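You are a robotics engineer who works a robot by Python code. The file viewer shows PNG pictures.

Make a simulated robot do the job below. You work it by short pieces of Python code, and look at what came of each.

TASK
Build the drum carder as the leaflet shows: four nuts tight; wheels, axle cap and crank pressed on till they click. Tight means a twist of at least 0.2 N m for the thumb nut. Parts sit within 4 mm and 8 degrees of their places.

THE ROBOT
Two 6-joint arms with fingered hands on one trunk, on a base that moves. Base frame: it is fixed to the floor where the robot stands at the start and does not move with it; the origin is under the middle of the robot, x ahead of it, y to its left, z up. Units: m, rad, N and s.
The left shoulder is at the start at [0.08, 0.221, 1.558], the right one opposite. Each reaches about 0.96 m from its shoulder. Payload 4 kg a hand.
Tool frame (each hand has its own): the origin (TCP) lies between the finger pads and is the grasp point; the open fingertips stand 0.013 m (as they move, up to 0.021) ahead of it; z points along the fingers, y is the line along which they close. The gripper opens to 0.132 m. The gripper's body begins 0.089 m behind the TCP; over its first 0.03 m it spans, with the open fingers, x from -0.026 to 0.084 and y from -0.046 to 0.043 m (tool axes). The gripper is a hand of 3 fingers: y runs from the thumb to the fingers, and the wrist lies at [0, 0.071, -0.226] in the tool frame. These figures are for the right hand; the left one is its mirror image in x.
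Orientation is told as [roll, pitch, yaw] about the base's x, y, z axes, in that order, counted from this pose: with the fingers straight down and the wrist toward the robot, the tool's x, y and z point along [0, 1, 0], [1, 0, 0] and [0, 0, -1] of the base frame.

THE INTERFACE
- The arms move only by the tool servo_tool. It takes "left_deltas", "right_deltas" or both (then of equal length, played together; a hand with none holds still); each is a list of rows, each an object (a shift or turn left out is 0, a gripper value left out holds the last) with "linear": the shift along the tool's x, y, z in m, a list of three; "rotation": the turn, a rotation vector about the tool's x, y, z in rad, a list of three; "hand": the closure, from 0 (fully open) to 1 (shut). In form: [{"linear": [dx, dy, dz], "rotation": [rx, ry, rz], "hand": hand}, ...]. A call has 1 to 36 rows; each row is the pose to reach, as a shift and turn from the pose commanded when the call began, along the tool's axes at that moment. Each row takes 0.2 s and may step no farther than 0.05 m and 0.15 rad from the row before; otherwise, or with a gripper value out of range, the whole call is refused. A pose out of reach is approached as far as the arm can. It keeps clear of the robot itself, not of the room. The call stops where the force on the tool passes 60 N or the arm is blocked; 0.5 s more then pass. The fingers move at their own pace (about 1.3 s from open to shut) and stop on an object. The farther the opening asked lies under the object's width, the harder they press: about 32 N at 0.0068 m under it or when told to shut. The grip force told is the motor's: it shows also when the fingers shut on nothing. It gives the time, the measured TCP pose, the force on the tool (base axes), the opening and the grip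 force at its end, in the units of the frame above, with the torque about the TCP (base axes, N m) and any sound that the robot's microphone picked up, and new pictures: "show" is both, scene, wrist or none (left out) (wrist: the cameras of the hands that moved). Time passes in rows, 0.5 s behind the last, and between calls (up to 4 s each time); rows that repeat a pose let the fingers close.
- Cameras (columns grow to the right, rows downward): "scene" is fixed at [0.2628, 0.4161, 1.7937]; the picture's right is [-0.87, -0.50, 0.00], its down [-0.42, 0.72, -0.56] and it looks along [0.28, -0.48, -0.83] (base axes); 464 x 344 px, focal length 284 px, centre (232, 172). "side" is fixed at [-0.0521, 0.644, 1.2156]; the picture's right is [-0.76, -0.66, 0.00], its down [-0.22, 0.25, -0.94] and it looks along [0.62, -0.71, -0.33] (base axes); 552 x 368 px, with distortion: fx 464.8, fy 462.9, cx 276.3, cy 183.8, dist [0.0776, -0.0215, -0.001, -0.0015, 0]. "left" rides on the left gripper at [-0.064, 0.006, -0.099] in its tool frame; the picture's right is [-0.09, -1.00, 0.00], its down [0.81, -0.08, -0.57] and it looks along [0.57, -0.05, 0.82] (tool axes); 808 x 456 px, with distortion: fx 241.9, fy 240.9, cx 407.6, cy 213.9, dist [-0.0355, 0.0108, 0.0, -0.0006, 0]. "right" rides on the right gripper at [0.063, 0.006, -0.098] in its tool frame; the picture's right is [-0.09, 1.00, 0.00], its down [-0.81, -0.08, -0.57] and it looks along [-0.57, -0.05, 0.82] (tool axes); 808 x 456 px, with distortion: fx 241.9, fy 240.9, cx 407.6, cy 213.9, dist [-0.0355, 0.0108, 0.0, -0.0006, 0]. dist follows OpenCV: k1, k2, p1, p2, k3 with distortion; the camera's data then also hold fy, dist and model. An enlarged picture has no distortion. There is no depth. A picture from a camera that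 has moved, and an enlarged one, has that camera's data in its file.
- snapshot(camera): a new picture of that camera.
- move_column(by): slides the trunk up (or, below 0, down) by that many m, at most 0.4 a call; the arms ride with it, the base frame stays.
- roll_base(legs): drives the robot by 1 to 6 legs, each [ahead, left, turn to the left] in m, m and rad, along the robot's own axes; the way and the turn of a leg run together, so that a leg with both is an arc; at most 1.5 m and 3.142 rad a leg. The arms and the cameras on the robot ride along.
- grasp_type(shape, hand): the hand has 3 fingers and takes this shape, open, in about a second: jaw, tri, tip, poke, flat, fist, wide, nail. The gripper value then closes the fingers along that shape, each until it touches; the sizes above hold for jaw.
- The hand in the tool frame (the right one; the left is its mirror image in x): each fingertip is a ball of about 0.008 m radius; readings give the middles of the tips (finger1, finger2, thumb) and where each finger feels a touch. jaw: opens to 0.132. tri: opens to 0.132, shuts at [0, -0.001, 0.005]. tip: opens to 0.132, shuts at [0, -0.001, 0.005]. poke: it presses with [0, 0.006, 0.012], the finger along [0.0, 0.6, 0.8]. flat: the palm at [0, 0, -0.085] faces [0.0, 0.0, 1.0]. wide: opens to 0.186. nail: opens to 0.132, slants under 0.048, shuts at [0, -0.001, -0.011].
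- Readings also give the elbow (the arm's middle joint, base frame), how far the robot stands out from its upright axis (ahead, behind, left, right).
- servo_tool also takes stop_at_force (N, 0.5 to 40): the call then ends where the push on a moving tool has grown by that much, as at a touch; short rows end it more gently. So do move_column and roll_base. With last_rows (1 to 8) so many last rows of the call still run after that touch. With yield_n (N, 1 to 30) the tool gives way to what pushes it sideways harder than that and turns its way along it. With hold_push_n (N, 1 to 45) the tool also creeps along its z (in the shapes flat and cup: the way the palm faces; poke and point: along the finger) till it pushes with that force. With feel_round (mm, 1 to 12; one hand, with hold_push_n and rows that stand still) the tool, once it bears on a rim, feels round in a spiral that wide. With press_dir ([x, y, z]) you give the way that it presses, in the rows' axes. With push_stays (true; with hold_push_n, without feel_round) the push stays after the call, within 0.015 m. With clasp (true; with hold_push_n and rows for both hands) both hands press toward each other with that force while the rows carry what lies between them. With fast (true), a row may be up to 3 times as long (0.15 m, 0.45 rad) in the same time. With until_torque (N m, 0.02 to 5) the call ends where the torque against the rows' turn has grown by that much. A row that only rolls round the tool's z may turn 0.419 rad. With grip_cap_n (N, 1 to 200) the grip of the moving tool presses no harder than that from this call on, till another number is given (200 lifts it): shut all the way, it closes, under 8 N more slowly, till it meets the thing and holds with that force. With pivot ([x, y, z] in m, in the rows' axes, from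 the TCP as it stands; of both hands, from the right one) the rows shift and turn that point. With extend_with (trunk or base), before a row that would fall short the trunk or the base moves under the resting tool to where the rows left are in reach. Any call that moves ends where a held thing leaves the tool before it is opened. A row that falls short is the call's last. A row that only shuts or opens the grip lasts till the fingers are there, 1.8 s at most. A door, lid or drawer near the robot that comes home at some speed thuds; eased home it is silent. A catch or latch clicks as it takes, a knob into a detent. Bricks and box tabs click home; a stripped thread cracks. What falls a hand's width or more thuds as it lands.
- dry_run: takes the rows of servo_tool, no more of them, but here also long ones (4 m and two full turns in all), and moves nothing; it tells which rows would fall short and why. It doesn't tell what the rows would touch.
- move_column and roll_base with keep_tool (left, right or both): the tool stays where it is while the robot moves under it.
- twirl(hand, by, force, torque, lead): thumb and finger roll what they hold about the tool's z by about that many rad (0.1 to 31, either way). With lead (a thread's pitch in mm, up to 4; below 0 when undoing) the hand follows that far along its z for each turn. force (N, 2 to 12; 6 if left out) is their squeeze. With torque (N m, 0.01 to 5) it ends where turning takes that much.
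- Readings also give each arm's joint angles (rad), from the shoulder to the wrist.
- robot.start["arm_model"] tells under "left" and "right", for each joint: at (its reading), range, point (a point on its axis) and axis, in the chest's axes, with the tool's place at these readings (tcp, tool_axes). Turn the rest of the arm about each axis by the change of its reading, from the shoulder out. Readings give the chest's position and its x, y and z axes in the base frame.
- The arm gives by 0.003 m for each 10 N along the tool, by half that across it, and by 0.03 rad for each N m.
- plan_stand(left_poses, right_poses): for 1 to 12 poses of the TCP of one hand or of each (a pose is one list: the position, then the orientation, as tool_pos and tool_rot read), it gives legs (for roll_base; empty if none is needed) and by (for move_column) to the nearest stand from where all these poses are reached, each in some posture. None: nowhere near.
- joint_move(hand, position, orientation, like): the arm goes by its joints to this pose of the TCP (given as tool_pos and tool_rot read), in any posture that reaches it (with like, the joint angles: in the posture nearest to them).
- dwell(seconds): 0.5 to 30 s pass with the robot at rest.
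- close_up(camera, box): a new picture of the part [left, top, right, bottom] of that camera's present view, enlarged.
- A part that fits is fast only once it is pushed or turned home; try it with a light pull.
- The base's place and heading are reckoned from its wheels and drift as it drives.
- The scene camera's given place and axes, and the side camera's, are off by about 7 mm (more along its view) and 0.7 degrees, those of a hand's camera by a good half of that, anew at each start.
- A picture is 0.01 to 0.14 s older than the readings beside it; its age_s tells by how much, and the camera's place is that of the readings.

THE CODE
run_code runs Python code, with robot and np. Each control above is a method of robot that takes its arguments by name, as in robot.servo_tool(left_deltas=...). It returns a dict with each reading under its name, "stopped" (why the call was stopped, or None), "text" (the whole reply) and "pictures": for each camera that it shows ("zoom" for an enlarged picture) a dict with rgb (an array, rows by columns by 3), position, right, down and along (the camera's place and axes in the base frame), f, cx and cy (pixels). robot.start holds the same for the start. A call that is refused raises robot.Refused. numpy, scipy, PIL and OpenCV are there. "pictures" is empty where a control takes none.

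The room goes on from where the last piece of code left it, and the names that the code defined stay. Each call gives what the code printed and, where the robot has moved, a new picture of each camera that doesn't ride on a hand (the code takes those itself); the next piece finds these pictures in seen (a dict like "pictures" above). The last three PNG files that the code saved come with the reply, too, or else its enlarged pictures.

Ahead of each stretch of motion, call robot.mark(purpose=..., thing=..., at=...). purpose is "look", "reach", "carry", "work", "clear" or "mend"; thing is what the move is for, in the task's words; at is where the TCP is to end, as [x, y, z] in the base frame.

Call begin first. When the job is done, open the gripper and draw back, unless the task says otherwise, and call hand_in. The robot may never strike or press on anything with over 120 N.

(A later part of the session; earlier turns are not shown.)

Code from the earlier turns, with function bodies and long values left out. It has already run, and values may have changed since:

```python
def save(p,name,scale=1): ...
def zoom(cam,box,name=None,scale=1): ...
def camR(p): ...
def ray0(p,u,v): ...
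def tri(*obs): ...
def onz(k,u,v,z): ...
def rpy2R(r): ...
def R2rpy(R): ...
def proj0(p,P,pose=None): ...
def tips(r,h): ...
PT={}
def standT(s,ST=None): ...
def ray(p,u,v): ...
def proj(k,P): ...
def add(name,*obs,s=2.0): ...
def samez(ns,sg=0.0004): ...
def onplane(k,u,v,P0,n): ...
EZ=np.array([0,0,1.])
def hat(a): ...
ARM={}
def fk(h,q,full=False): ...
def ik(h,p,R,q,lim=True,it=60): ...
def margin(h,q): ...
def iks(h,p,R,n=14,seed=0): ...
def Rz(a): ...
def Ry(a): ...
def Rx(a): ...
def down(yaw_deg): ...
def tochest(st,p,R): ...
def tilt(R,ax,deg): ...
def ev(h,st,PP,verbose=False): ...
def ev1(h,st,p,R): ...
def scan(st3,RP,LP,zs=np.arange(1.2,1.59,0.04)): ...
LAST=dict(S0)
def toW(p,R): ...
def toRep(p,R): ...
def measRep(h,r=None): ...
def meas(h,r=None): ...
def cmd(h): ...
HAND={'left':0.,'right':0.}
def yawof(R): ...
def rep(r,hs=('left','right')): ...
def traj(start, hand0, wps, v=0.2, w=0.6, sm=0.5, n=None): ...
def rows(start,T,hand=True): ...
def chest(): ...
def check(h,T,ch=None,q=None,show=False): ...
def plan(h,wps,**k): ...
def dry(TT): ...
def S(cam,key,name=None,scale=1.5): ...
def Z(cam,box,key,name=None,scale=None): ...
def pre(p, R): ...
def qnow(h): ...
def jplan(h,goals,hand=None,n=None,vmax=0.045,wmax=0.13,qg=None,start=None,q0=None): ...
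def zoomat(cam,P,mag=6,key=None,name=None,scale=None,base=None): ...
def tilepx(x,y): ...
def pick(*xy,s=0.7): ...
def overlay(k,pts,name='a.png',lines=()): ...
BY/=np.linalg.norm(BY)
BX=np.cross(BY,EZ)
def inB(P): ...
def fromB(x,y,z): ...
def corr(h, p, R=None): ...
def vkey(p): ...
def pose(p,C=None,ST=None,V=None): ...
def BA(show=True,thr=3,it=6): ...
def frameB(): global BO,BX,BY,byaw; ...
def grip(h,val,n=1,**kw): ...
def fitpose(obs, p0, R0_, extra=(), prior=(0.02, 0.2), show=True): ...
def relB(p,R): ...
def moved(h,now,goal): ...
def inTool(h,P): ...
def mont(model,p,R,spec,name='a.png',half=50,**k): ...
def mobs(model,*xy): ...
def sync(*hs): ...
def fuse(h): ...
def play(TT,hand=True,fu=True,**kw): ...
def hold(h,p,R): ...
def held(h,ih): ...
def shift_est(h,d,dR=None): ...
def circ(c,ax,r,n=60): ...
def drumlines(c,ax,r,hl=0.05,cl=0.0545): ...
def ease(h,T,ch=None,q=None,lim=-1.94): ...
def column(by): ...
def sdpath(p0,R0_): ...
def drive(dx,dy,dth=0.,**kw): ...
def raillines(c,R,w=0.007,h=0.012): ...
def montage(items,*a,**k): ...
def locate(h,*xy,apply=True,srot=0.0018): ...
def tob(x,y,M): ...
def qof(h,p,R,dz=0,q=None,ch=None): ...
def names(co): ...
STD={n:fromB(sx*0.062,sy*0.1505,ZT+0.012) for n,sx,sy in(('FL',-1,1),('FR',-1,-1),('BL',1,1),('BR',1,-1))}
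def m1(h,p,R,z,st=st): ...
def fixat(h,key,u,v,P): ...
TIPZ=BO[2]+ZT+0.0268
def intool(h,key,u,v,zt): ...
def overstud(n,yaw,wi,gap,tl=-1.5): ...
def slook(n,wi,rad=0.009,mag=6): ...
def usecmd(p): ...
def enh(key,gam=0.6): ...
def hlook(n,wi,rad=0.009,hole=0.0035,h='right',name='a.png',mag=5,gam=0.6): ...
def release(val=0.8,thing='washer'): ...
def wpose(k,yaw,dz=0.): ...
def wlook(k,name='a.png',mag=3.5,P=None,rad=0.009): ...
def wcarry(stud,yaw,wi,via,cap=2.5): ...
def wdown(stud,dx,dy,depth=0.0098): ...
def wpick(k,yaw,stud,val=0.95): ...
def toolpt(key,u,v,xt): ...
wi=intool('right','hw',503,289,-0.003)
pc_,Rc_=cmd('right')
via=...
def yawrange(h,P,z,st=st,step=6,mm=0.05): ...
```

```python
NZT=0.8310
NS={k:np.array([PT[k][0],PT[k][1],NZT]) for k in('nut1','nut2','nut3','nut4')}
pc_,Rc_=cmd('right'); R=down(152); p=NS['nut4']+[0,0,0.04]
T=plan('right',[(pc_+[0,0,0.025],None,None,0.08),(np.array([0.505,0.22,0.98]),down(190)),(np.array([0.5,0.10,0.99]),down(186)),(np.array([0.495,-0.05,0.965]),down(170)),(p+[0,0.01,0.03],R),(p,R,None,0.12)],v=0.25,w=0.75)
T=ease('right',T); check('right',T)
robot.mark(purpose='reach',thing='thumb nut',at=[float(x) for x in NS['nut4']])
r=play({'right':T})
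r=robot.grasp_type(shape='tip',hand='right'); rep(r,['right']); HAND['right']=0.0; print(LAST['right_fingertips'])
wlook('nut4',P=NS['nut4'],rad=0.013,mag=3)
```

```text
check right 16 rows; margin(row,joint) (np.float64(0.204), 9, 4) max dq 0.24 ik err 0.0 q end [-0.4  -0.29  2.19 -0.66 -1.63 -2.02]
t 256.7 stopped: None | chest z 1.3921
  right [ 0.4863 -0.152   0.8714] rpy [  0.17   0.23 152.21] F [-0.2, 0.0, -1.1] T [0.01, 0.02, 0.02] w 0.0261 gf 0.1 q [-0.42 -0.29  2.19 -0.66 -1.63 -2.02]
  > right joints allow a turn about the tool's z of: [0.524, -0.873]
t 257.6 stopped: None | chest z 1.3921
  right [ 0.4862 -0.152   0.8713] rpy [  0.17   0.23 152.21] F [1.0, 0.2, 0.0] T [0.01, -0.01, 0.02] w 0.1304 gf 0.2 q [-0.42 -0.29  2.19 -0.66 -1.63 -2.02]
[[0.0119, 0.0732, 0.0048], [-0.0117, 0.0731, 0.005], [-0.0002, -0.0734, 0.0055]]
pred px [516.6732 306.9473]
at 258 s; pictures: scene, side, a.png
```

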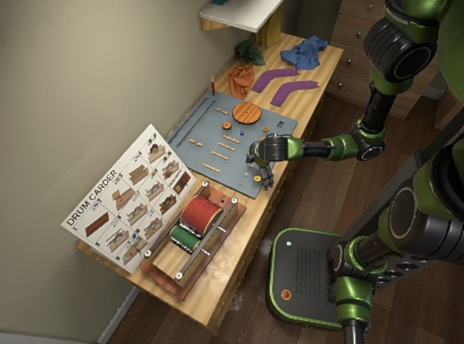

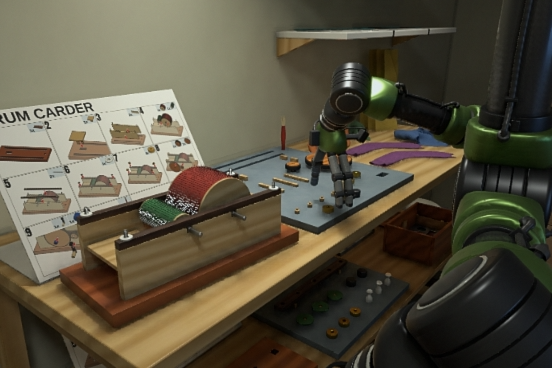

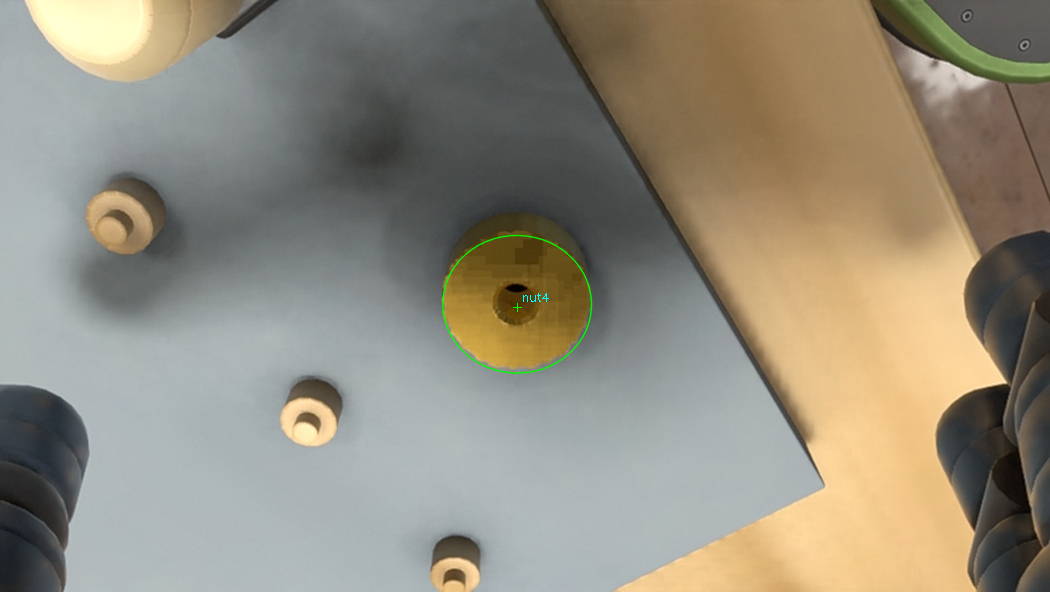

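```python
fixat('right','hw',516,303,NS['nut4'])
def npose(k,yaw):
    R=down(yaw); p=NS[k]-R@np.array([0,-0.0018,0.0]); p[2]=0.8326; return p,R
p,R=npose('nut4',152)
T=plan('right',[(p+[0,0,0.030],R,0.5),(p+[0,0,0.016],R,0.74)],v=0.05,sm=0.3)
r=play({'right':T},grip_cap_n=8,fu=False); print(LAST['right_fingertips'])
wlook('nut4',P=NS['nut4'],rad=0.013,mag=2.5)
```

```text
shift est mm [0.3 0.7 0. ]
t 259.8 stopped: None | chest z 1.3921
  right [ 0.485  -0.151   0.8491] rpy [  0.17   0.23 152.21] F [-0.6, 0.2, 0.5] T [0.01, -0.03, -0.04] w 0.0377 gf 1.3 q [-0.42 -0.3   2.14 -0.66 -1.58 -1.97]
  > right joints allow a turn about the tool's z of: [0.524, -0.873]
[[0.0117, 0.0263, 0.0051], [-0.0114, 0.0269, 0.0052], [-0.0001, -0.028, 0.004]]
pred px [517.811  293.4669]
at 260 s; pictures: scene, side, a.png
```

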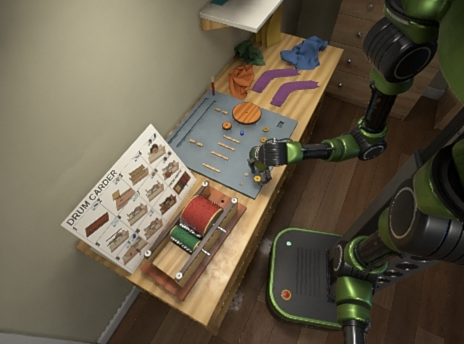

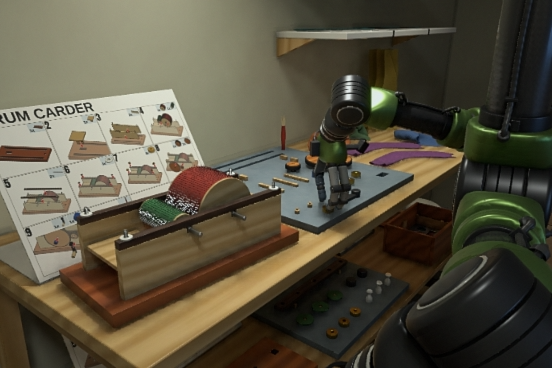

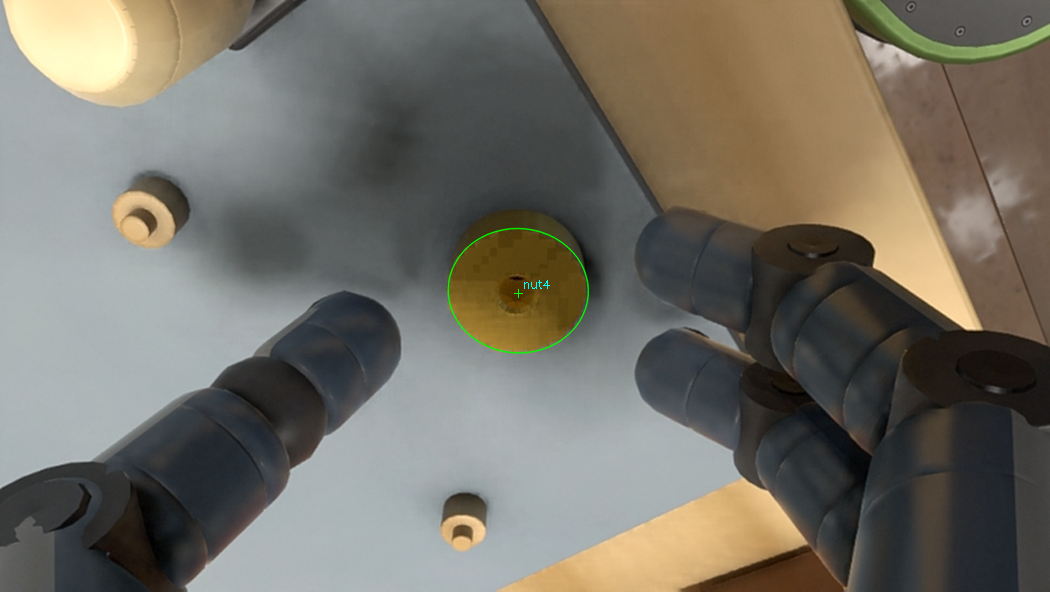

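```python
def npick(k,yaw,stud):
    p,R=npose(k,yaw)
    r=play({'right':plan('right',[(p+[0,0,0.008],R,None,0.025),(p+[0,0,-0.0005],R,None,0.015)],sm=0.2)},stop_at_force=2,fu=False)
    pc,Rc=cmd('right'); p1=pc+[0,0,0.0003 if r['stopped'] else 0]
    r=play({'right':[(p1,Rc,1.0),(p1,Rc,1.0)]},fu=False,grip_cap_n=10); print(LAST['right_fingertips'])
    zt=p1[2]-NZT
    robot.mark(purpose='carry',thing='thumb nut',at=[float(x) for x in STD[stud]+[0,0,0.028]])
    r=play({'right':plan('right',[(p1+[0,0,0.014],Rc,None)],v=0.04,sm=0.3)},fu=False); print(LAST['right_fingertips'],'zt',zt)
    pc,Rc=cmd('right'); wlook('in hand',mag=5,P=pc+Rc@np.array([0,-0.0018,zt]),rad=0.013)
    zoomat('side',pc,mag=6,name='b.png',scale=1.6)
npick('nut4',152,'BR')
```

```text
t 261.4 stopped: None | chest z 1.3921
  right [ 0.4868 -0.1515  0.8334] rpy [  0.17   0.23 152.21] F [0.6, -0.5, 0.5] T [0.01, 0.02, 0.03] w 0.0362 gf 0.0 q [-0.42 -0.31  2.09 -0.66 -1.54 -1.94]
  > right_touch: [-, [-0.0117, 0.0237, 0.014], -]
  > right joints allow a turn about the tool's z of: [0.698, -0.873]
t 263.1 stopped: None | chest z 1.3921
  right [ 0.4868 -0.1516  0.8332] rpy [  0.17   0.11 152.21] F [-0.3, 0.1, 0.8] T [-0.01, 0.0, 0.01] w 0.0205 gf 7.8 q [-0.42 -0.31  2.09 -0.66 -1.54 -1.94]
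  > left_mean force: [-0.09, -0.05, 0.14]
  > right_mean force: [-0.41, 0.08, 0.83]
  > right_touch: [[0.0081, 0.0123, 0.0078], [-0.0076, 0.0123, 0.0049], [0.0007, -0.0107, 0.0046]]
  > right joints allow a turn about the tool's z of: [0.698, -0.873]
[[0.012, 0.0178, 0.0054], [-0.012, 0.0166, 0.0052], [0.0004, -0.0183, 0.003]]
t 264.4 stopped: None | chest z 1.3921
  right [ 0.4864 -0.1516  0.8457] rpy [  0.17   0.23 152.21] F [0.3, 0.5, -0.3] T [-0.03, 0.0, -0.03] w 0.0205 gf 9.9 q [-0.42 -0.31  2.13 -0.66 -1.57 -1.96]
  > right_touch: [[0.0079, 0.0126, 0.0053], [-0.0079, 0.012, 0.0053], [0.002, -0.0108, 0.0022]]
  > right joints allow a turn about the tool's z of: [0.524, -0.873]
[[0.0126, 0.0171, 0.0061], [-0.012, 0.0165, 0.0047], [0.0004, -0.0183, 0.003]] zt 0.0010999999999969923
pred px [491.754  275.0594]
at 264 s; pictures: scene, side, a.png, b.png
```

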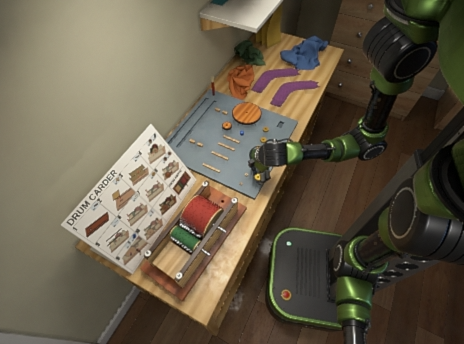

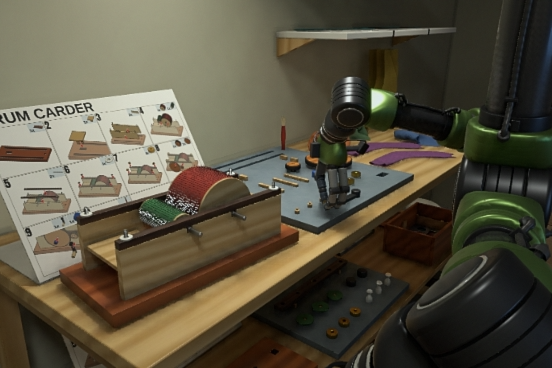

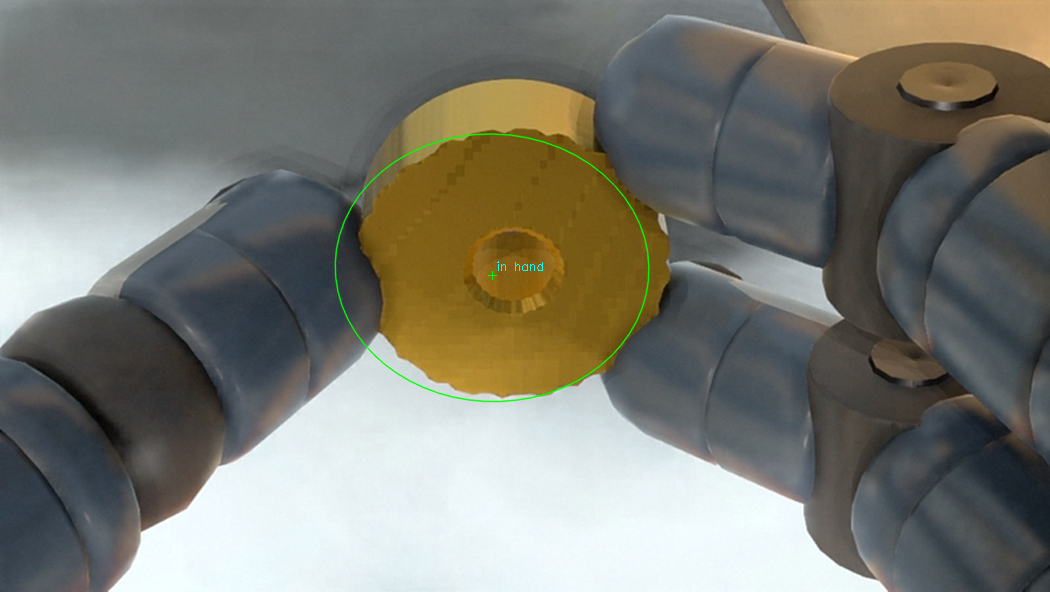

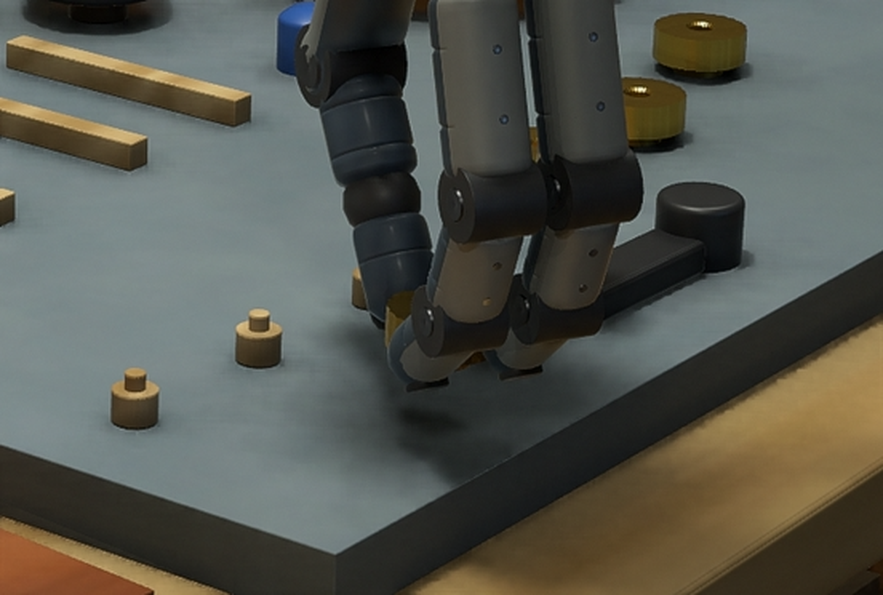

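```python
NH=0.0135
wi=intool('right','hw',514,270,0.0018); print(wi)
def nlook(n,wi,name='a.png',mag=4):
    pc,Rc=cmd('right'); W=pc+Rc@wi; foot=STD[n]+[0,0,0.0023]; tip=np.array([foot[0],foot[1],TIPZ])
    z=zoomat('right',(W+foot)/2,mag=mag,key='hw',scale=1.5); usecmd(z); enh('hw',0.6)
    e=np.sign(inB(foot)[1]); cs=[STD[n]+e*0.0145*BY+s*0.007*BX for s in(-1,1)]
    overlay('hw',{'':W,' ':foot,'  ':cs[0],'   ':cs[1]},name,[circ(W,EZ,0.013),circ(foot,EZ,0.009),circ(foot,EZ,0.003)])
    print('W',proj('hw',W).round(1),'foot',proj('hw',foot).round(1),'corners',[proj('hw',c).round(1) for c in cs])
    z=zoomat('side',tip+[0,0,0.01],key='sw',scale=2); enh('sw',0.7)
    overlay('sw',{'':tip},'b.png',[circ(W,EZ,0.013),circ(W-[0,0,0.009],EZ,0.013),circ(W-[0,0,NH],EZ,0.007)]); print('side W',proj('sw',W).round(1),'tip',proj('sw',tip).round(1))
def ncarry(stud,yaw,wi,via,gap=0.012):
    p,R=overstud(stud,yaw,wi,NH+gap,tl=0)
    T=plan('right',via+[(p+[0,0,0.008],R,None,0.15),(p,R,None,0.05)],v=0.22,w=0.7)
    T=ease('right',T); check('right',T)
    r=play({'right':T}); print(LAST['right_fingertips']); nlook(stud,wi)
pc_,Rc_=cmd('right')
ncarry('BR',198,wi,[(pc_+[0.01,0.005,0.06],down(160),None,0.15),(np.array([0.58,-0.06,0.965]),down(185))])
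```

```text
[-0.0001  0.      0.0018]
 check right 12 rows; margin(row,joint) (np.float64(0.225), 10, 5) max dq 0.13 ik err 0.0 q end [-0.38  0.24  1.89 -0.27 -1.48 -2.78]
t 267.3 stopped: None | chest z 1.3924
  right [0.6211 0.013  0.9587] rpy [  -0.11    0.06 -162.06] F [-0.5, 0.4, 0.1] T [-0.02, 0.0, -0.01] w 0.0204 gf 10.1 q [-0.39  0.23  1.91 -0.27 -1.48 -2.77]
  > right_touch: [[0.0078, 0.0132, 0.0052], [-0.0082, 0.012, 0.0051], [0.0012, -0.0117, 0.0032]]
  > right joints allow a turn about the tool's z of: [1.047, -0.175]
[[0.0126, 0.0171, 0.0061], [-0.012, 0.0165, 0.0047], [0.0004, -0.0183, 0.003]]
W [601.7 430. ] foot [604.5 253.6] corners [array([703.3, 143.6]), array([579.8, 108. ])]
side W [552.  280.9] tip [556.9 425.1]
at 267 s; pictures: scene, side, a.png, b.png
```

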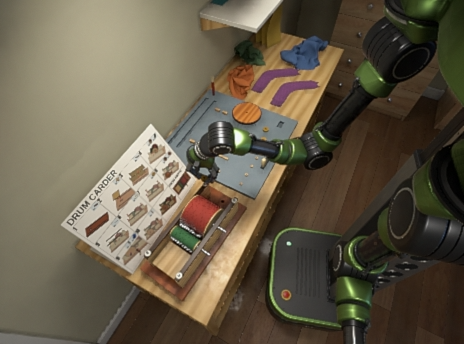

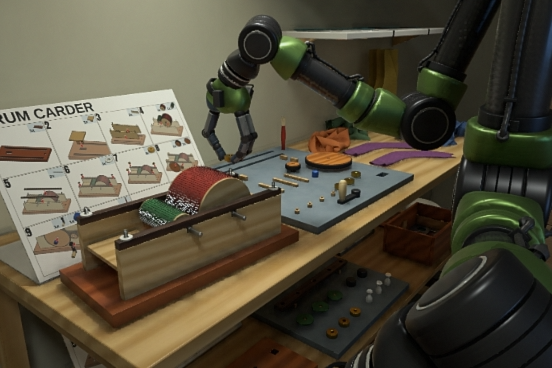

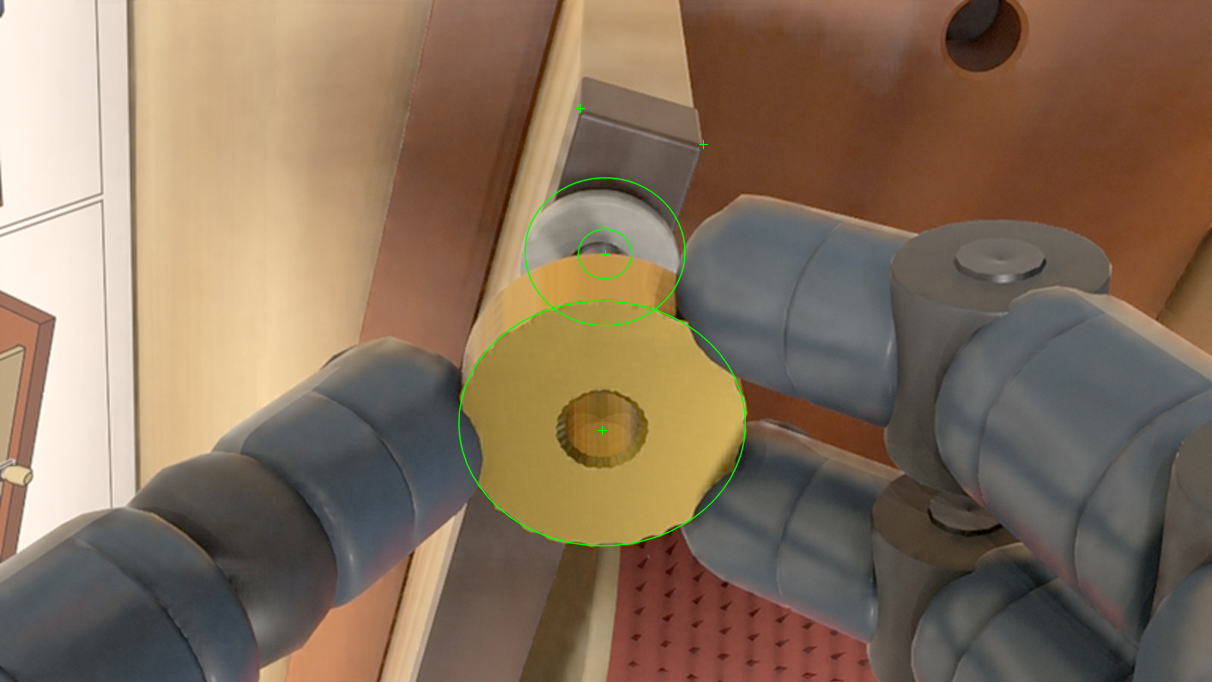

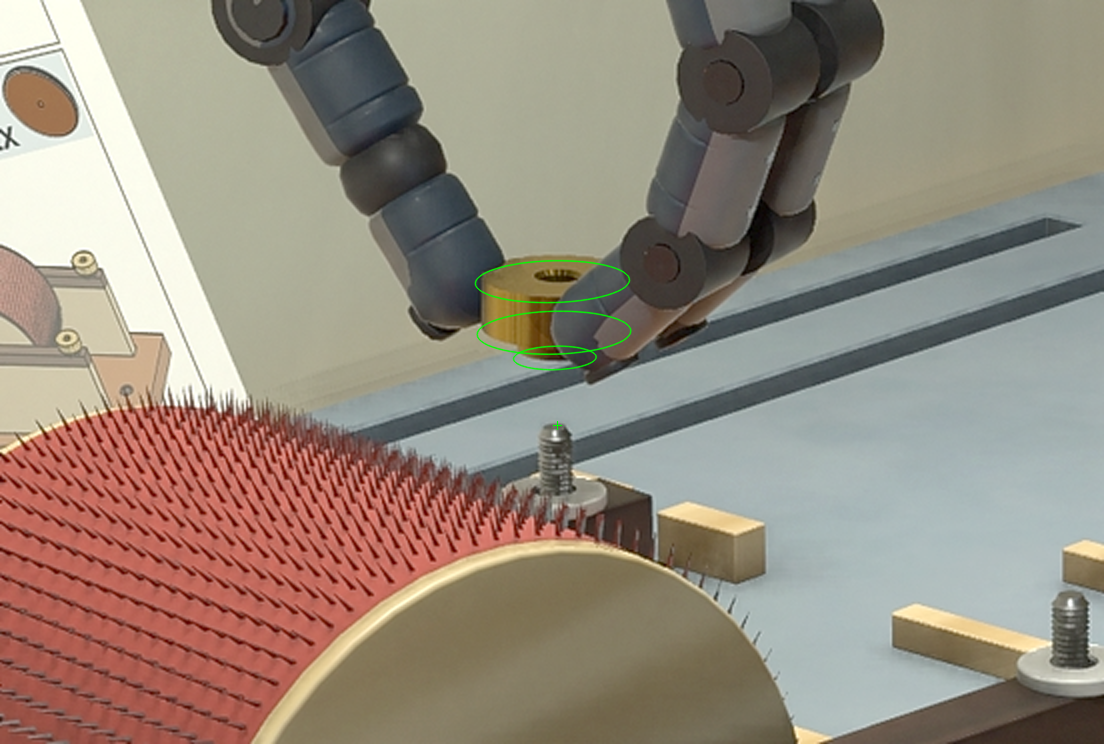

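```python
shift_est('right',np.array([0.0001,-0.0021,0.0006]))
p,R=overstud('BR',198,wi,NH,tl=0)
r=play({'right':plan('right',[(p+[0,0,0.008],R,None,0.015),(p+[0,0,-0.012],R,None,0.012)],sm=0.2)},fu=False,stop_at_force=2.5)
pc_,Rc_=cmd('right'); print('sunk',(p[2]-pc_[2])*1000)
nlook('BR',wi)
```

```text
t 270.2 stopped: stopped in row 12 (right hand): the force on the tool changed by as much as was asked; the commanded pose now lies on the row's line, as far along as the tool got | chest z 1.3924
  right [0.6205 0.0148 0.9382] rpy [  -0.11   -0.06 -162.06] F [1.6, -1.4, 0.3] T [-0.02, 0.03, -0.02] w 0.0207 gf 9.5 q [-0.39  0.21  1.86 -0.28 -1.43 -2.75]
  > right_touch: [[0.008, 0.0128, 0.0048], [-0.0077, 0.0113, 0.0049], [0.0015, -0.0106, 0.0036]]
  > right joints allow a turn about the tool's z of: [1.222, -0.175]
  > stopped in row 12 (right hand): the force on the tool changed by as much as was asked; the commanded pose now lies on the row's line, as far along as the tool got
  (on line) [0.6199 0.0136 0.9382]
sunk 8.464233299890989
W [602.1 387.9] foot [602.7 296.6] corners [array([713.3, 176.3]), array([574.8, 137.6])]
side W [556.  396.9] tip [556.9 425.1]
at 270 s; pictures: scene, side, a.png, b.png
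```

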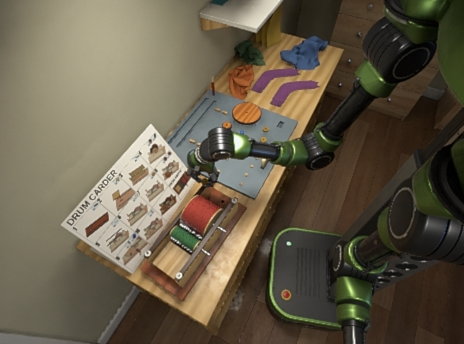

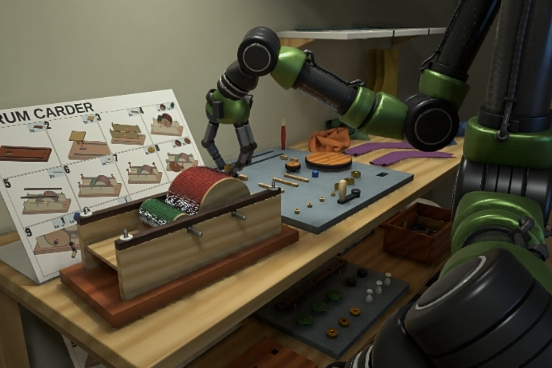

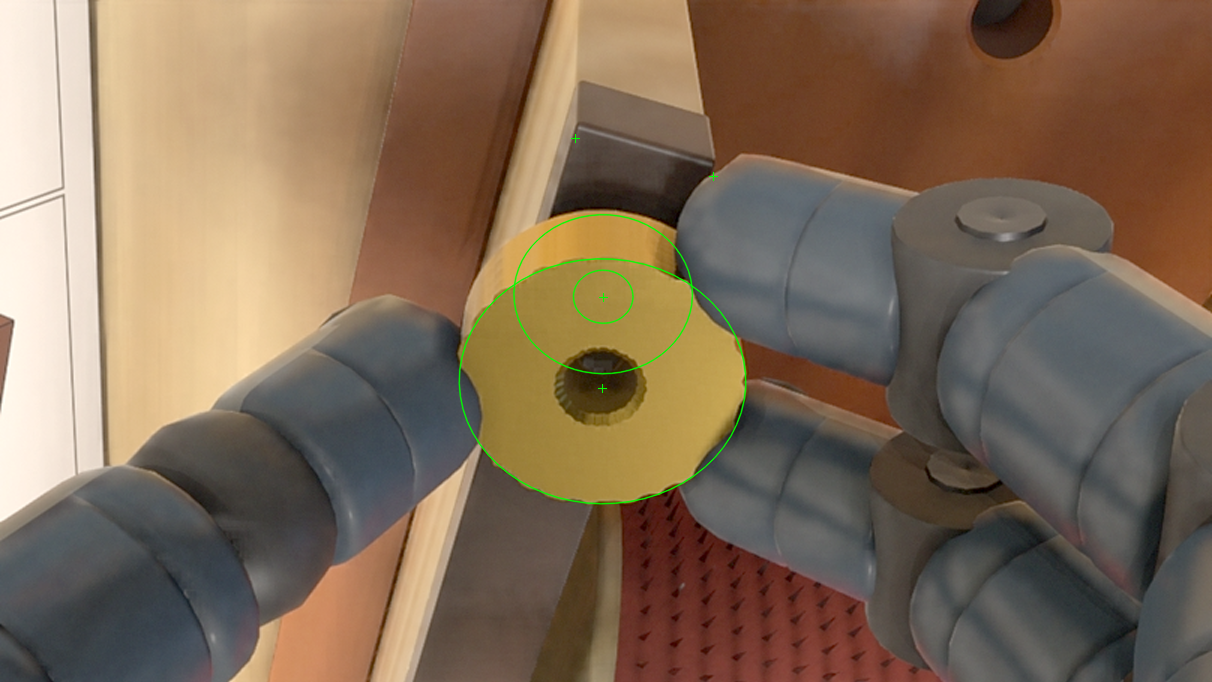

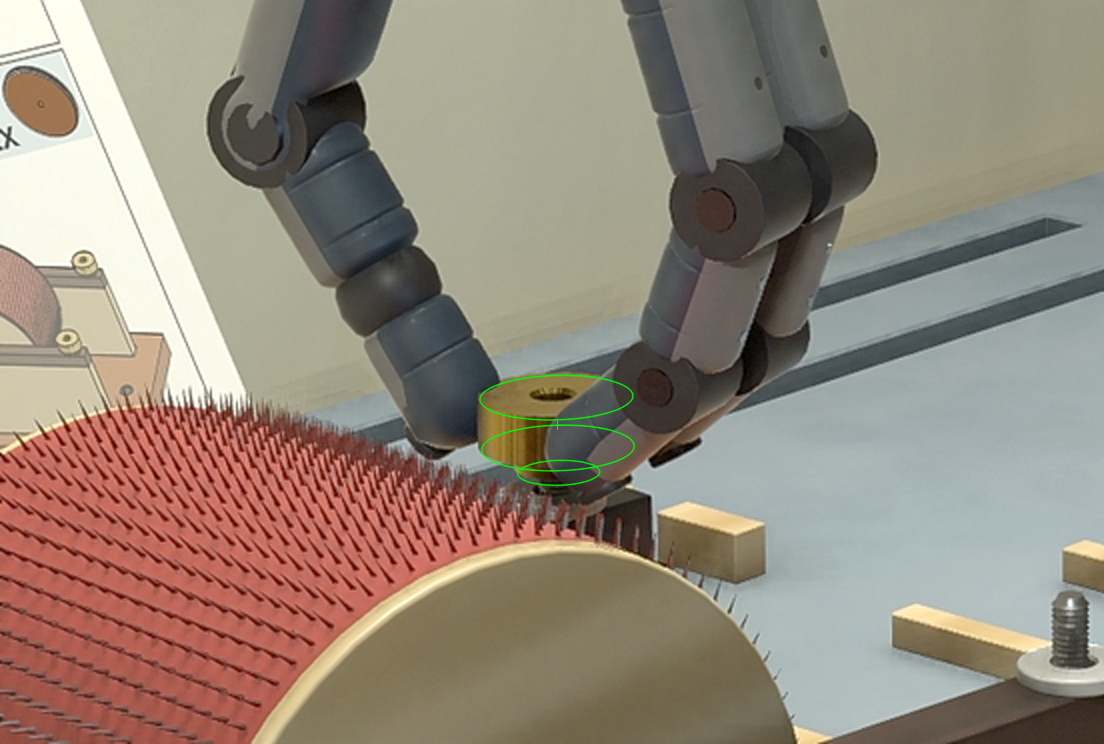

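```python
pc_,Rc_=cmd('right'); d=np.array([0.0004,-0.0004,0])
r=play({'right':plan('right',[(pc_+d+[0,0,-0.0005],None,None,0.005),(pc_+d+[0,0,-0.005],None,None,0.008)],sm=0.2)},fu=False,stop_at_force=3.5)
pc_,Rc_=cmd('right'); print('sunk',(p[2]-pc_[2])*1000)
z=zoomat('side',STD['BR']+[0,0,0.012],key='sw',scale=2); enh('sw',0.6); overlay('sw',{},'b.png')
```

```text
t 271.6 stopped: stopped in row 5 (right hand): the force on the tool changed by as much as was asked; the commanded pose now lies on the row's line, as far along as the tool got | chest z 1.3924
  right [0.6207 0.0146 0.9382] rpy [  -0.11   -0.06 -162.06] F [-0.4, 0.6, 0.1] T [0.03, 0.03, 0.02] w 0.0207 gf 10.6 q [-0.39  0.21  1.87 -0.28 -1.43 -2.76]
  > right_touch: [[0.0082, 0.0121, 0.0042], [-0.0079, 0.0116, 0.006], [0.0011, -0.0105, 0.0037]]
  > right joints allow a turn about the tool's z of: [1.222, -0.175]
  > stopped in row 5 (right hand): the force on the tool changed by as much as was asked; the commanded pose now lies on the row's line, as far along as the tool got
  (on line) [0.6199 0.0136 0.9382]
sunk 8.464233299890989
at 272 s; pictures: scene, side, b.png
```

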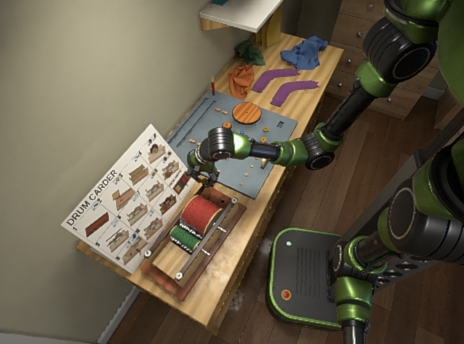

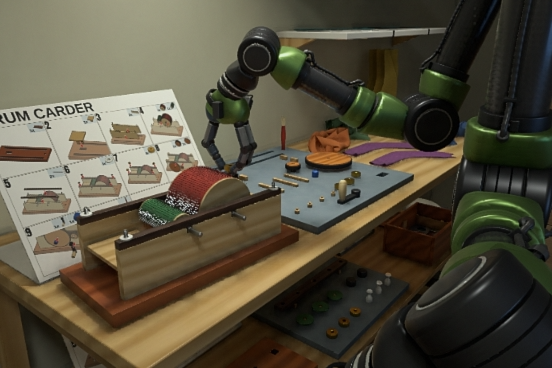

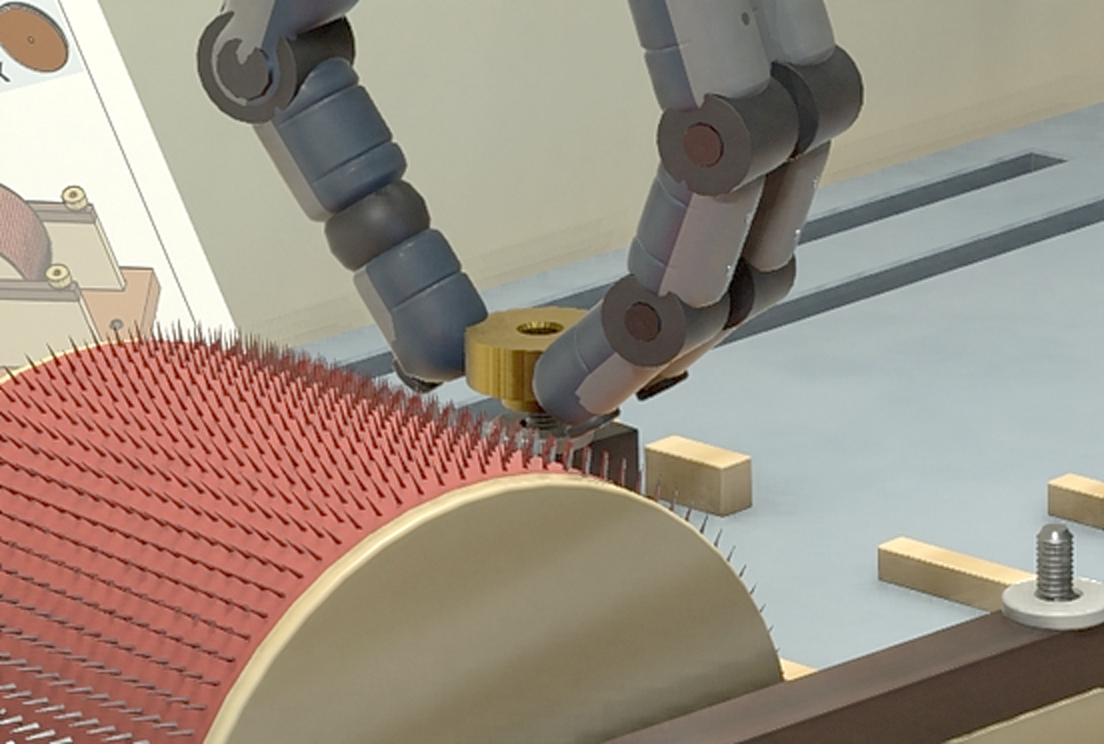

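```python
robot.mark(purpose='work',thing='thumb nut',at=[float(x) for x in pc_+[0,0,-0.004]])
r=robot.twirl(hand='right',by=6.3,force=8,torque=0.3,lead=1.0); rep(r,['right']); print(r['text'])
z=zoomat('side',STD['BR']+[0,0,0.012],key='sw',scale=2); enh('sw',0.6); overlay('sw',{},'b.png')
zoomat('right',STD['BR']+[0,0,0.018],mag=4,name='a.png',scale=1.2)
```

```text
t 331.9 stopped: None | chest z 1.3924
  right [0.618  0.0132 0.9363] rpy [  0.4   -0.06 148.02] F [-0.8, 0.3, -0.3] T [0.01, 0.0, -0.01] w 0.0313 gf 0.0 q [-0.47  0.32  1.7  -0.71 -1.81 -2.  ]
  > left_mean force: [-0.13, 0.09, -0.14]
  > right_mean force: [0.26, -0.14, -0.08]
  > fingers rolled: 5.061
  > strokes: 9
time_s: 331.9
left_tool_pos: [0.0668, 0.4062, 0.8259]
left_tool_rot: [0.004, 0.003, -3.004]
left_force: [0.4, 0.1, 0.0]
left_mean force: [-0.13, 0.09, -0.14]
left_torque: [-0.04, 0.03, -0.01]
left_grip_width: 0.1033
left_gripper_force: 0.1
left_shape: jaw
left_fingertips: [[-0.0126, 0.0621, 0.0049], [0.012, 0.0604, 0.0051], [-0.0006, -0.0618, 0.0044]]
left_joint angles: [1.489, -0.223, 0.0, 2.004, 0.721, -1.822, 1.602]
left_elbow: [0.093, 0.066, 1.0178]
right_tool_pos: [0.6156, 0.0152, 0.9363]
right_tool_rot: [0.007, -0.001, 2.582]
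right_force: [-0.8, 0.3, -0.3]
right_mean force: [0.26, -0.14, -0.08]
right_torque: [0.01, 0.0, -0.01]
right_grip_width: 0.0313
right_gripper_force: 0.0
right_shape: tip
right_fingertips: [[0.0123, 0.0227, 0.0052], [-0.0117, 0.0233, 0.0055], [0.0003, -0.0258, 0.0033]]
right_joint angles: [-0.473, 0.321, 0.0, 1.696, -0.709, -1.806, -2.0]
right_elbow: [0.3371, -0.1894, 1.0477]
trunk travel left (down, up): [-0.644, 0.196]
robot x, y, heading: [0.0775, -0.1234, 0.364]
stands out: [0.599, 0.29, 0.591, 0.316]
chest position: [0.0814, -0.1213, 1.3924]
chest axes: [[0.9355, 0.3535, -0.0015], [-0.3535, 0.9355, -0.0009], [0.0011, 0.0014, 1.0]]
fingers rolled: 5.061
strokes: 9
at 332 s; pictures: scene, side, b.png, a.png
```

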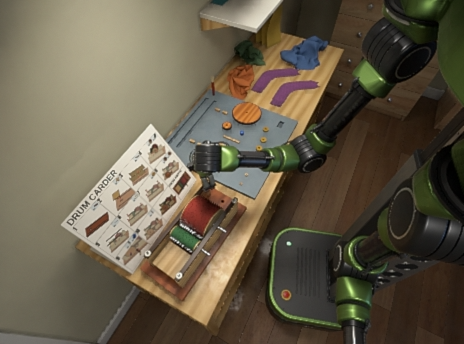

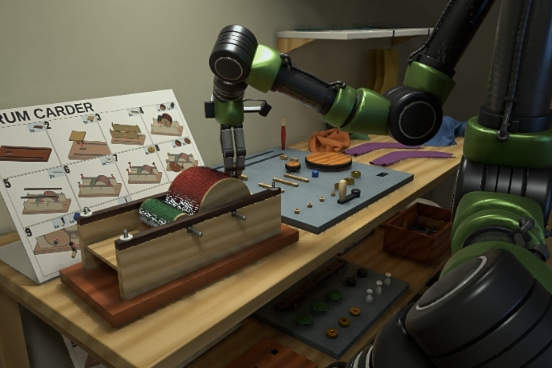

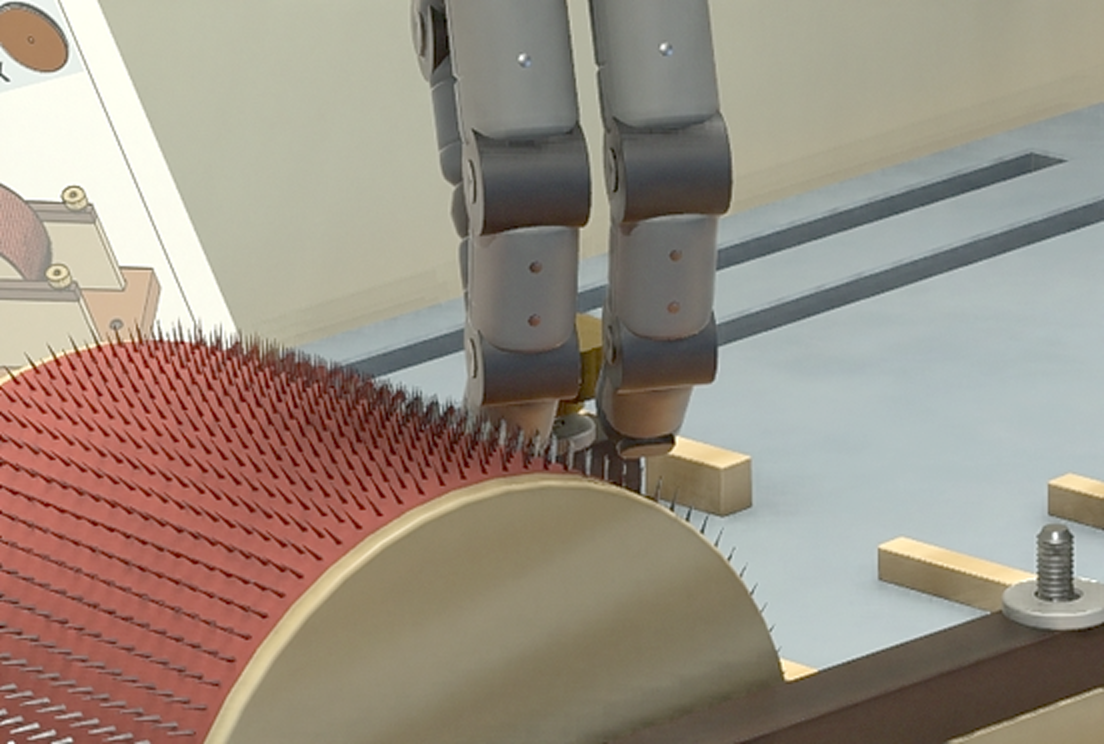

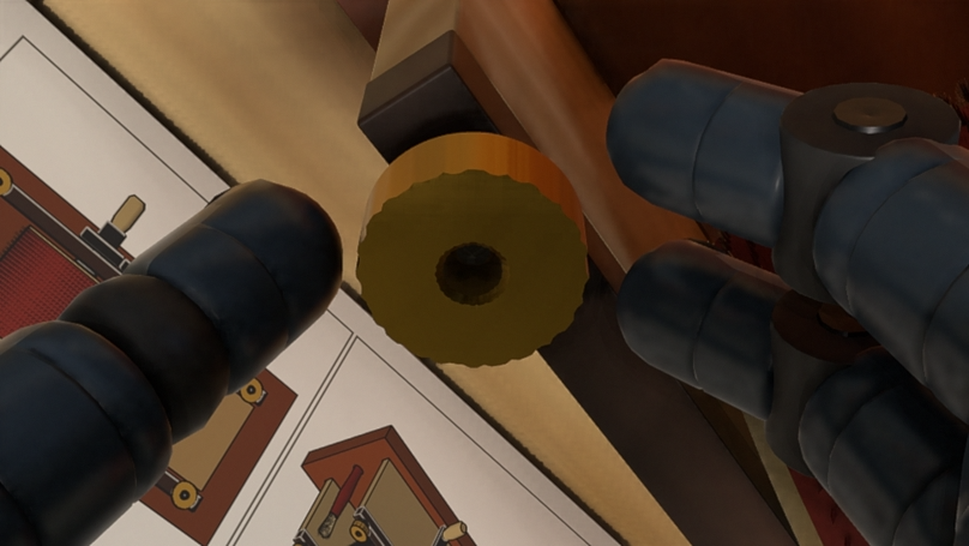

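```python
sync('right'); HAND['right']=1-0.0313/0.132
def yawsweep(h,P,z,ystart,q=None,show=False,lim=0.06):
    pc,Rc=chest(); pc=pc.copy(); pc[2]=z
    q0,e=qof(h,P,down(ystart),ch=(pc,Rc),q=q)
    if e>1e-3: return None
    out={}
    for s in(1,-1):
        q=q0; y=ystart
        while True:
            q2,e=ik(h,Rc.T@(P-pc),Rc.T@down(y+2*s),q,lim=False); m=margin(h,q2); m[2]-=0.25
            if e>1e-3 or m.min()<lim or abs(y-ystart)>360: out[s]=(y,int(m.argmin())); break
            q=q2; y+=2*s
    return out[-1],out[1],out[1][0]-out[-1][0]
for n,y0 in(('BR',170),('FR',190),('FL',200),('BL',205)):
    for z in((1.39,1.47,1.52,1.55,1.58) if n[1]=='R' else (1.2,1.24,1.28,1.32,1.36,1.39)):
        print(n,z,yawsweep('right',STD[n]+[0,0,0.019],z,y0))
```

```text
BR 1.39 ((134, 4), (208, 5), 74)
BR 1.47 ((116, 4), (208, 5), 92)
BR 1.52 ((102, 4), (210, 5), 108)
BR 1.55 ((90, 4), (210, 5), 120)
BR 1.58 ((-132, 5), (212, 5), 344)
FR 1.39 ((152, 4), (218, 5), 66)
FR 1.47 ((136, 4), (220, 5), 84)
FR 1.52 ((126, 4), (222, 5), 96)
FR 1.55 ((118, 4), (222, 5), 104)
FR 1.58 ((108, 4), (222, 5), 114)
FL 1.2 ((152, 4), (232, 5), 80)
FL 1.24 ((140, 4), (232, 5), 92)
FL 1.28 ((138, 2), (234, 5), 96)
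FL 1.32 ((146, 2), (234, 5), 88)
FL 1.36 ((154, 2), (236, 5), 82)
FL 1.39 ((162, 2), (236, 5), 74)
BL 1.2 ((165, 2), (225, 5), 60)
BL 1.24 ((169, 2), (225, 5), 56)
BL 1.28 ((173, 2), (225, 5), 52)
BL 1.32 ((181, 2), (227, 5), 46)
BL 1.36 ((191, 2), (227, 5), 36)
BL 1.39 ((201, 2), (227, 5), 26)
at 332 s; pictures: none, as the robot has not moved
```

```python
pc_,Rc_=cmd('right')
r=play({'right':[(pc_,Rc_,0.66)]},fu=False,grip_cap_n=200)
r=robot.move_column(by=0.19,keep_tool='right'); rep(r); sync()
NC={'BR':STD['BR']+[0,0,0.0023+0.0032+NH]}
wlook('nut',P=NC['BR'],rad=0.013,mag=4)
print(yawsweep('right',STD['BR']+[0,0,0.019],LAST['chest position'][2],170))
```

```text
t 332.6 stopped: None | chest z 1.3924
  right [0.618  0.0132 0.9363] rpy [  0.4   -0.06 148.02] F [0.5, -0.2, 0.8] T [0.02, -0.01, -0.04] w 0.0442 gf 0.1 q [-0.47  0.32  1.7  -0.71 -1.81 -2.  ]
  > left_mean force: [-0.05, -0.33, 0.22]
  > right_mean force: [-0.23, -0.04, 0.14]
  > right joints allow a turn about the tool's z of: [0.349, -1.047]
t 336.2 stopped: None | chest z 1.5824
  left [0.0696 0.4054 1.0157] rpy [   0.23    0.17 -172.03] F [0.0, 0.3, -0.2] T [0.01, -0.02, 0.0] w 0.1033 gf 0.0 q [ 1.49 -0.22  2.    0.72 -1.82  1.6 ]
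  right [0.6178 0.0135 0.9358] rpy [  0.4   -0.06 148.02] F [0.4, 0.2, 0.0] T [0.01, 0.0, 0.03] w 0.0448 gf 0.0 q [-0.47  0.29  1.18 -0.7  -1.38 -1.65]
pred px [516.9853 291.0065]
((-132, 5), (212, 5), 344)
at 336 s; pictures: scene, side, a.png
```

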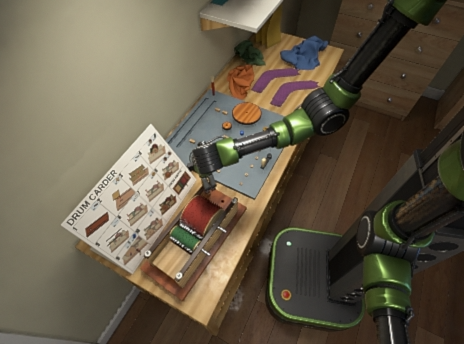

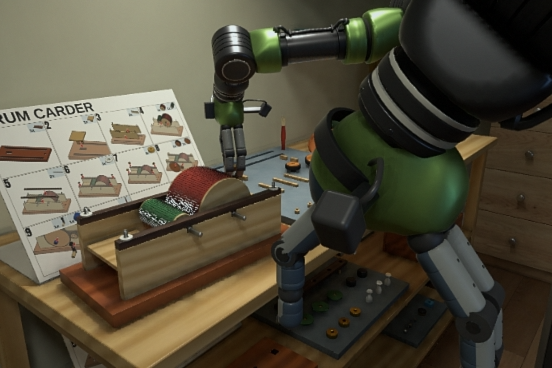

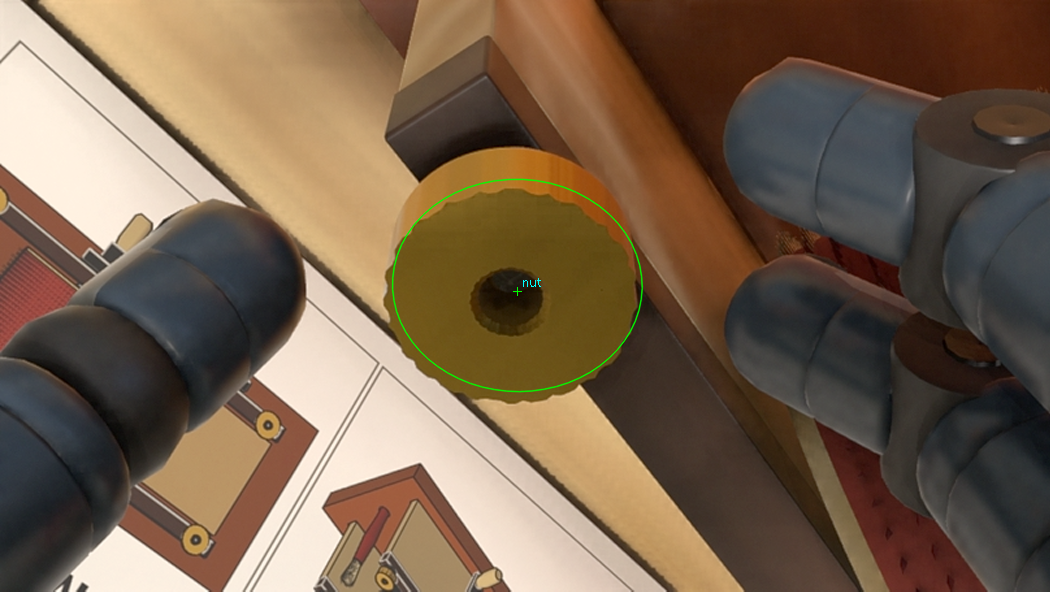

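```python
fixat('right','hw',510,302,NC['BR'])
def ramp(total,step,nr=2):
    # increments with a short ramp at both ends
    n=1
    while True:
        w=np.minimum(1,np.minimum(np.arange(1,n+1),np.arange(n,0,-1))/(nr+1.))
        if w.sum()*step>=abs(total): return np.cumsum(w/w.sum())*total
        n+=1
def yawof(h):
    R=cmd(h)[1]; return np.degrees(np.arctan2(R[1,1],R[0,1]))
def rollrows(ang,step,hand,nr=2): return [dict(rotation=[0,0,float(a)],hand=float(hand)) for a in ramp(ang,step,nr)]
p=NC['BR']+[0,0,0.0008]
T=[(p,down(148-np.degrees(a)),1.0) for a in ramp(np.radians(272),0.3)]
check('right',T,show=True)
r=robot.dry_run(right_deltas=rollrows(np.radians(272),0.3,1.0)); print(r['text'])
```

```text
shift est mm [-1.4 -0.6  0. ]
    0 [0.6199 0.0137 0.9364] [-0.47  0.32  1.14 -0.7  -1.43 -1.56] 0.0 elbow [ 0.3368 -0.1901  1.2385]
    1 [0.6199 0.0137 0.9364] [-0.46  0.36  1.07 -0.69 -1.54 -1.4 ] 0.0 elbow [ 0.3475 -0.1785  1.2459]
    2 [0.6199 0.0137 0.9364] [-0.45  0.43  0.96 -0.64 -1.68 -1.15] 0.0 elbow [ 0.365  -0.1624  1.2589]
    3 [0.6199 0.0137 0.9364] [-0.43  0.51  0.85 -0.54 -1.8  -0.9 ] 0.0 elbow [ 0.3836 -0.1489  1.2734]
    4 [0.6199 0.0137 0.9364] [-0.41  0.57  0.73 -0.4  -1.88 -0.64] 0.0 elbow [ 0.402  -0.1392  1.2882]
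    5 [0.6199 0.0137 0.9364] [-0.37  0.62  0.64 -0.24 -1.92 -0.37] 0.0 elbow [ 0.4186 -0.1346  1.3011]
    6 [0.6199 0.0137 0.9364] [-0.34  0.65  0.59 -0.07 -1.94 -0.1 ] 0.0 elbow [ 0.4309 -0.136   1.3087]
    7 [0.6199 0.0137 0.9364] [-0.3   0.65  0.59  0.11 -1.93  0.16] 0.0 elbow [ 0.436  -0.144   1.3078]
    8 [0.6199 0.0137 0.9364] [-0.27  0.61  0.66  0.28 -1.91  0.43] 0.0 elbow [ 0.4334 -0.1571  1.2987]
    9 [0.6199 0.0137 0.9364] [-0.23  0.56  0.76  0.44 -1.86  0.69] 0.0 elbow [ 0.4243 -0.1729  1.2852]
    10 [0.6199 0.0137 0.9364] [-0.21  0.49  0.87  0.57 -1.78  0.95] 0.0 elbow [ 0.4103 -0.1891  1.2703]
    11 [0.6199 0.0137 0.9364] [-0.19  0.42  0.99  0.66 -1.65  1.2 ] 0.0 elbow [ 0.3928 -0.2044  1.256 ]
    12 [0.6199 0.0137 0.9364] [-0.18  0.35  1.09  0.7  -1.5   1.45] 0.0 elbow [ 0.3732 -0.218   1.2435]
    13 [0.6199 0.0137 0.9364] [-0.19  0.28  1.19  0.7  -1.33  1.7 ] 0.0 elbow [ 0.3531 -0.2295  1.2333]
    14 [0.6199 0.0137 0.9364] [-0.2   0.22  1.27  0.64 -1.16  1.98] 0.0 elbow [ 0.3343 -0.2385  1.2257]
    15 [0.6199 0.0137 0.9364] [-0.23  0.18  1.33  0.5  -0.99  2.3 ] 0.0 elbow [ 0.3187 -0.2447  1.2205]
    16 [0.6199 0.0137 0.9364] [-0.26  0.15  1.36  0.37 -0.9   2.55] 0.0 elbow [ 0.3107 -0.247   1.2184]
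    17 [0.6199 0.0137 0.9364] [-0.28  0.15  1.37  0.28 -0.87  2.69] 0.0 elbow [ 0.3077 -0.2475  1.2177]
 check right 18 rows; margin(row,joint) (np.float64(0.071), 6, 4) max dq 0.32 ik err 0.0 q end [-0.28  0.15  1.37  0.28 -0.87  2.69]
every row is in reach
right fingertips at the last pose, as now bent (base frame): [[0.608, -0.017, 0.931], [0.588, -0.003, 0.931], [0.632, 0.04, 0.931]]
at 336 s; pictures: scene, side
```

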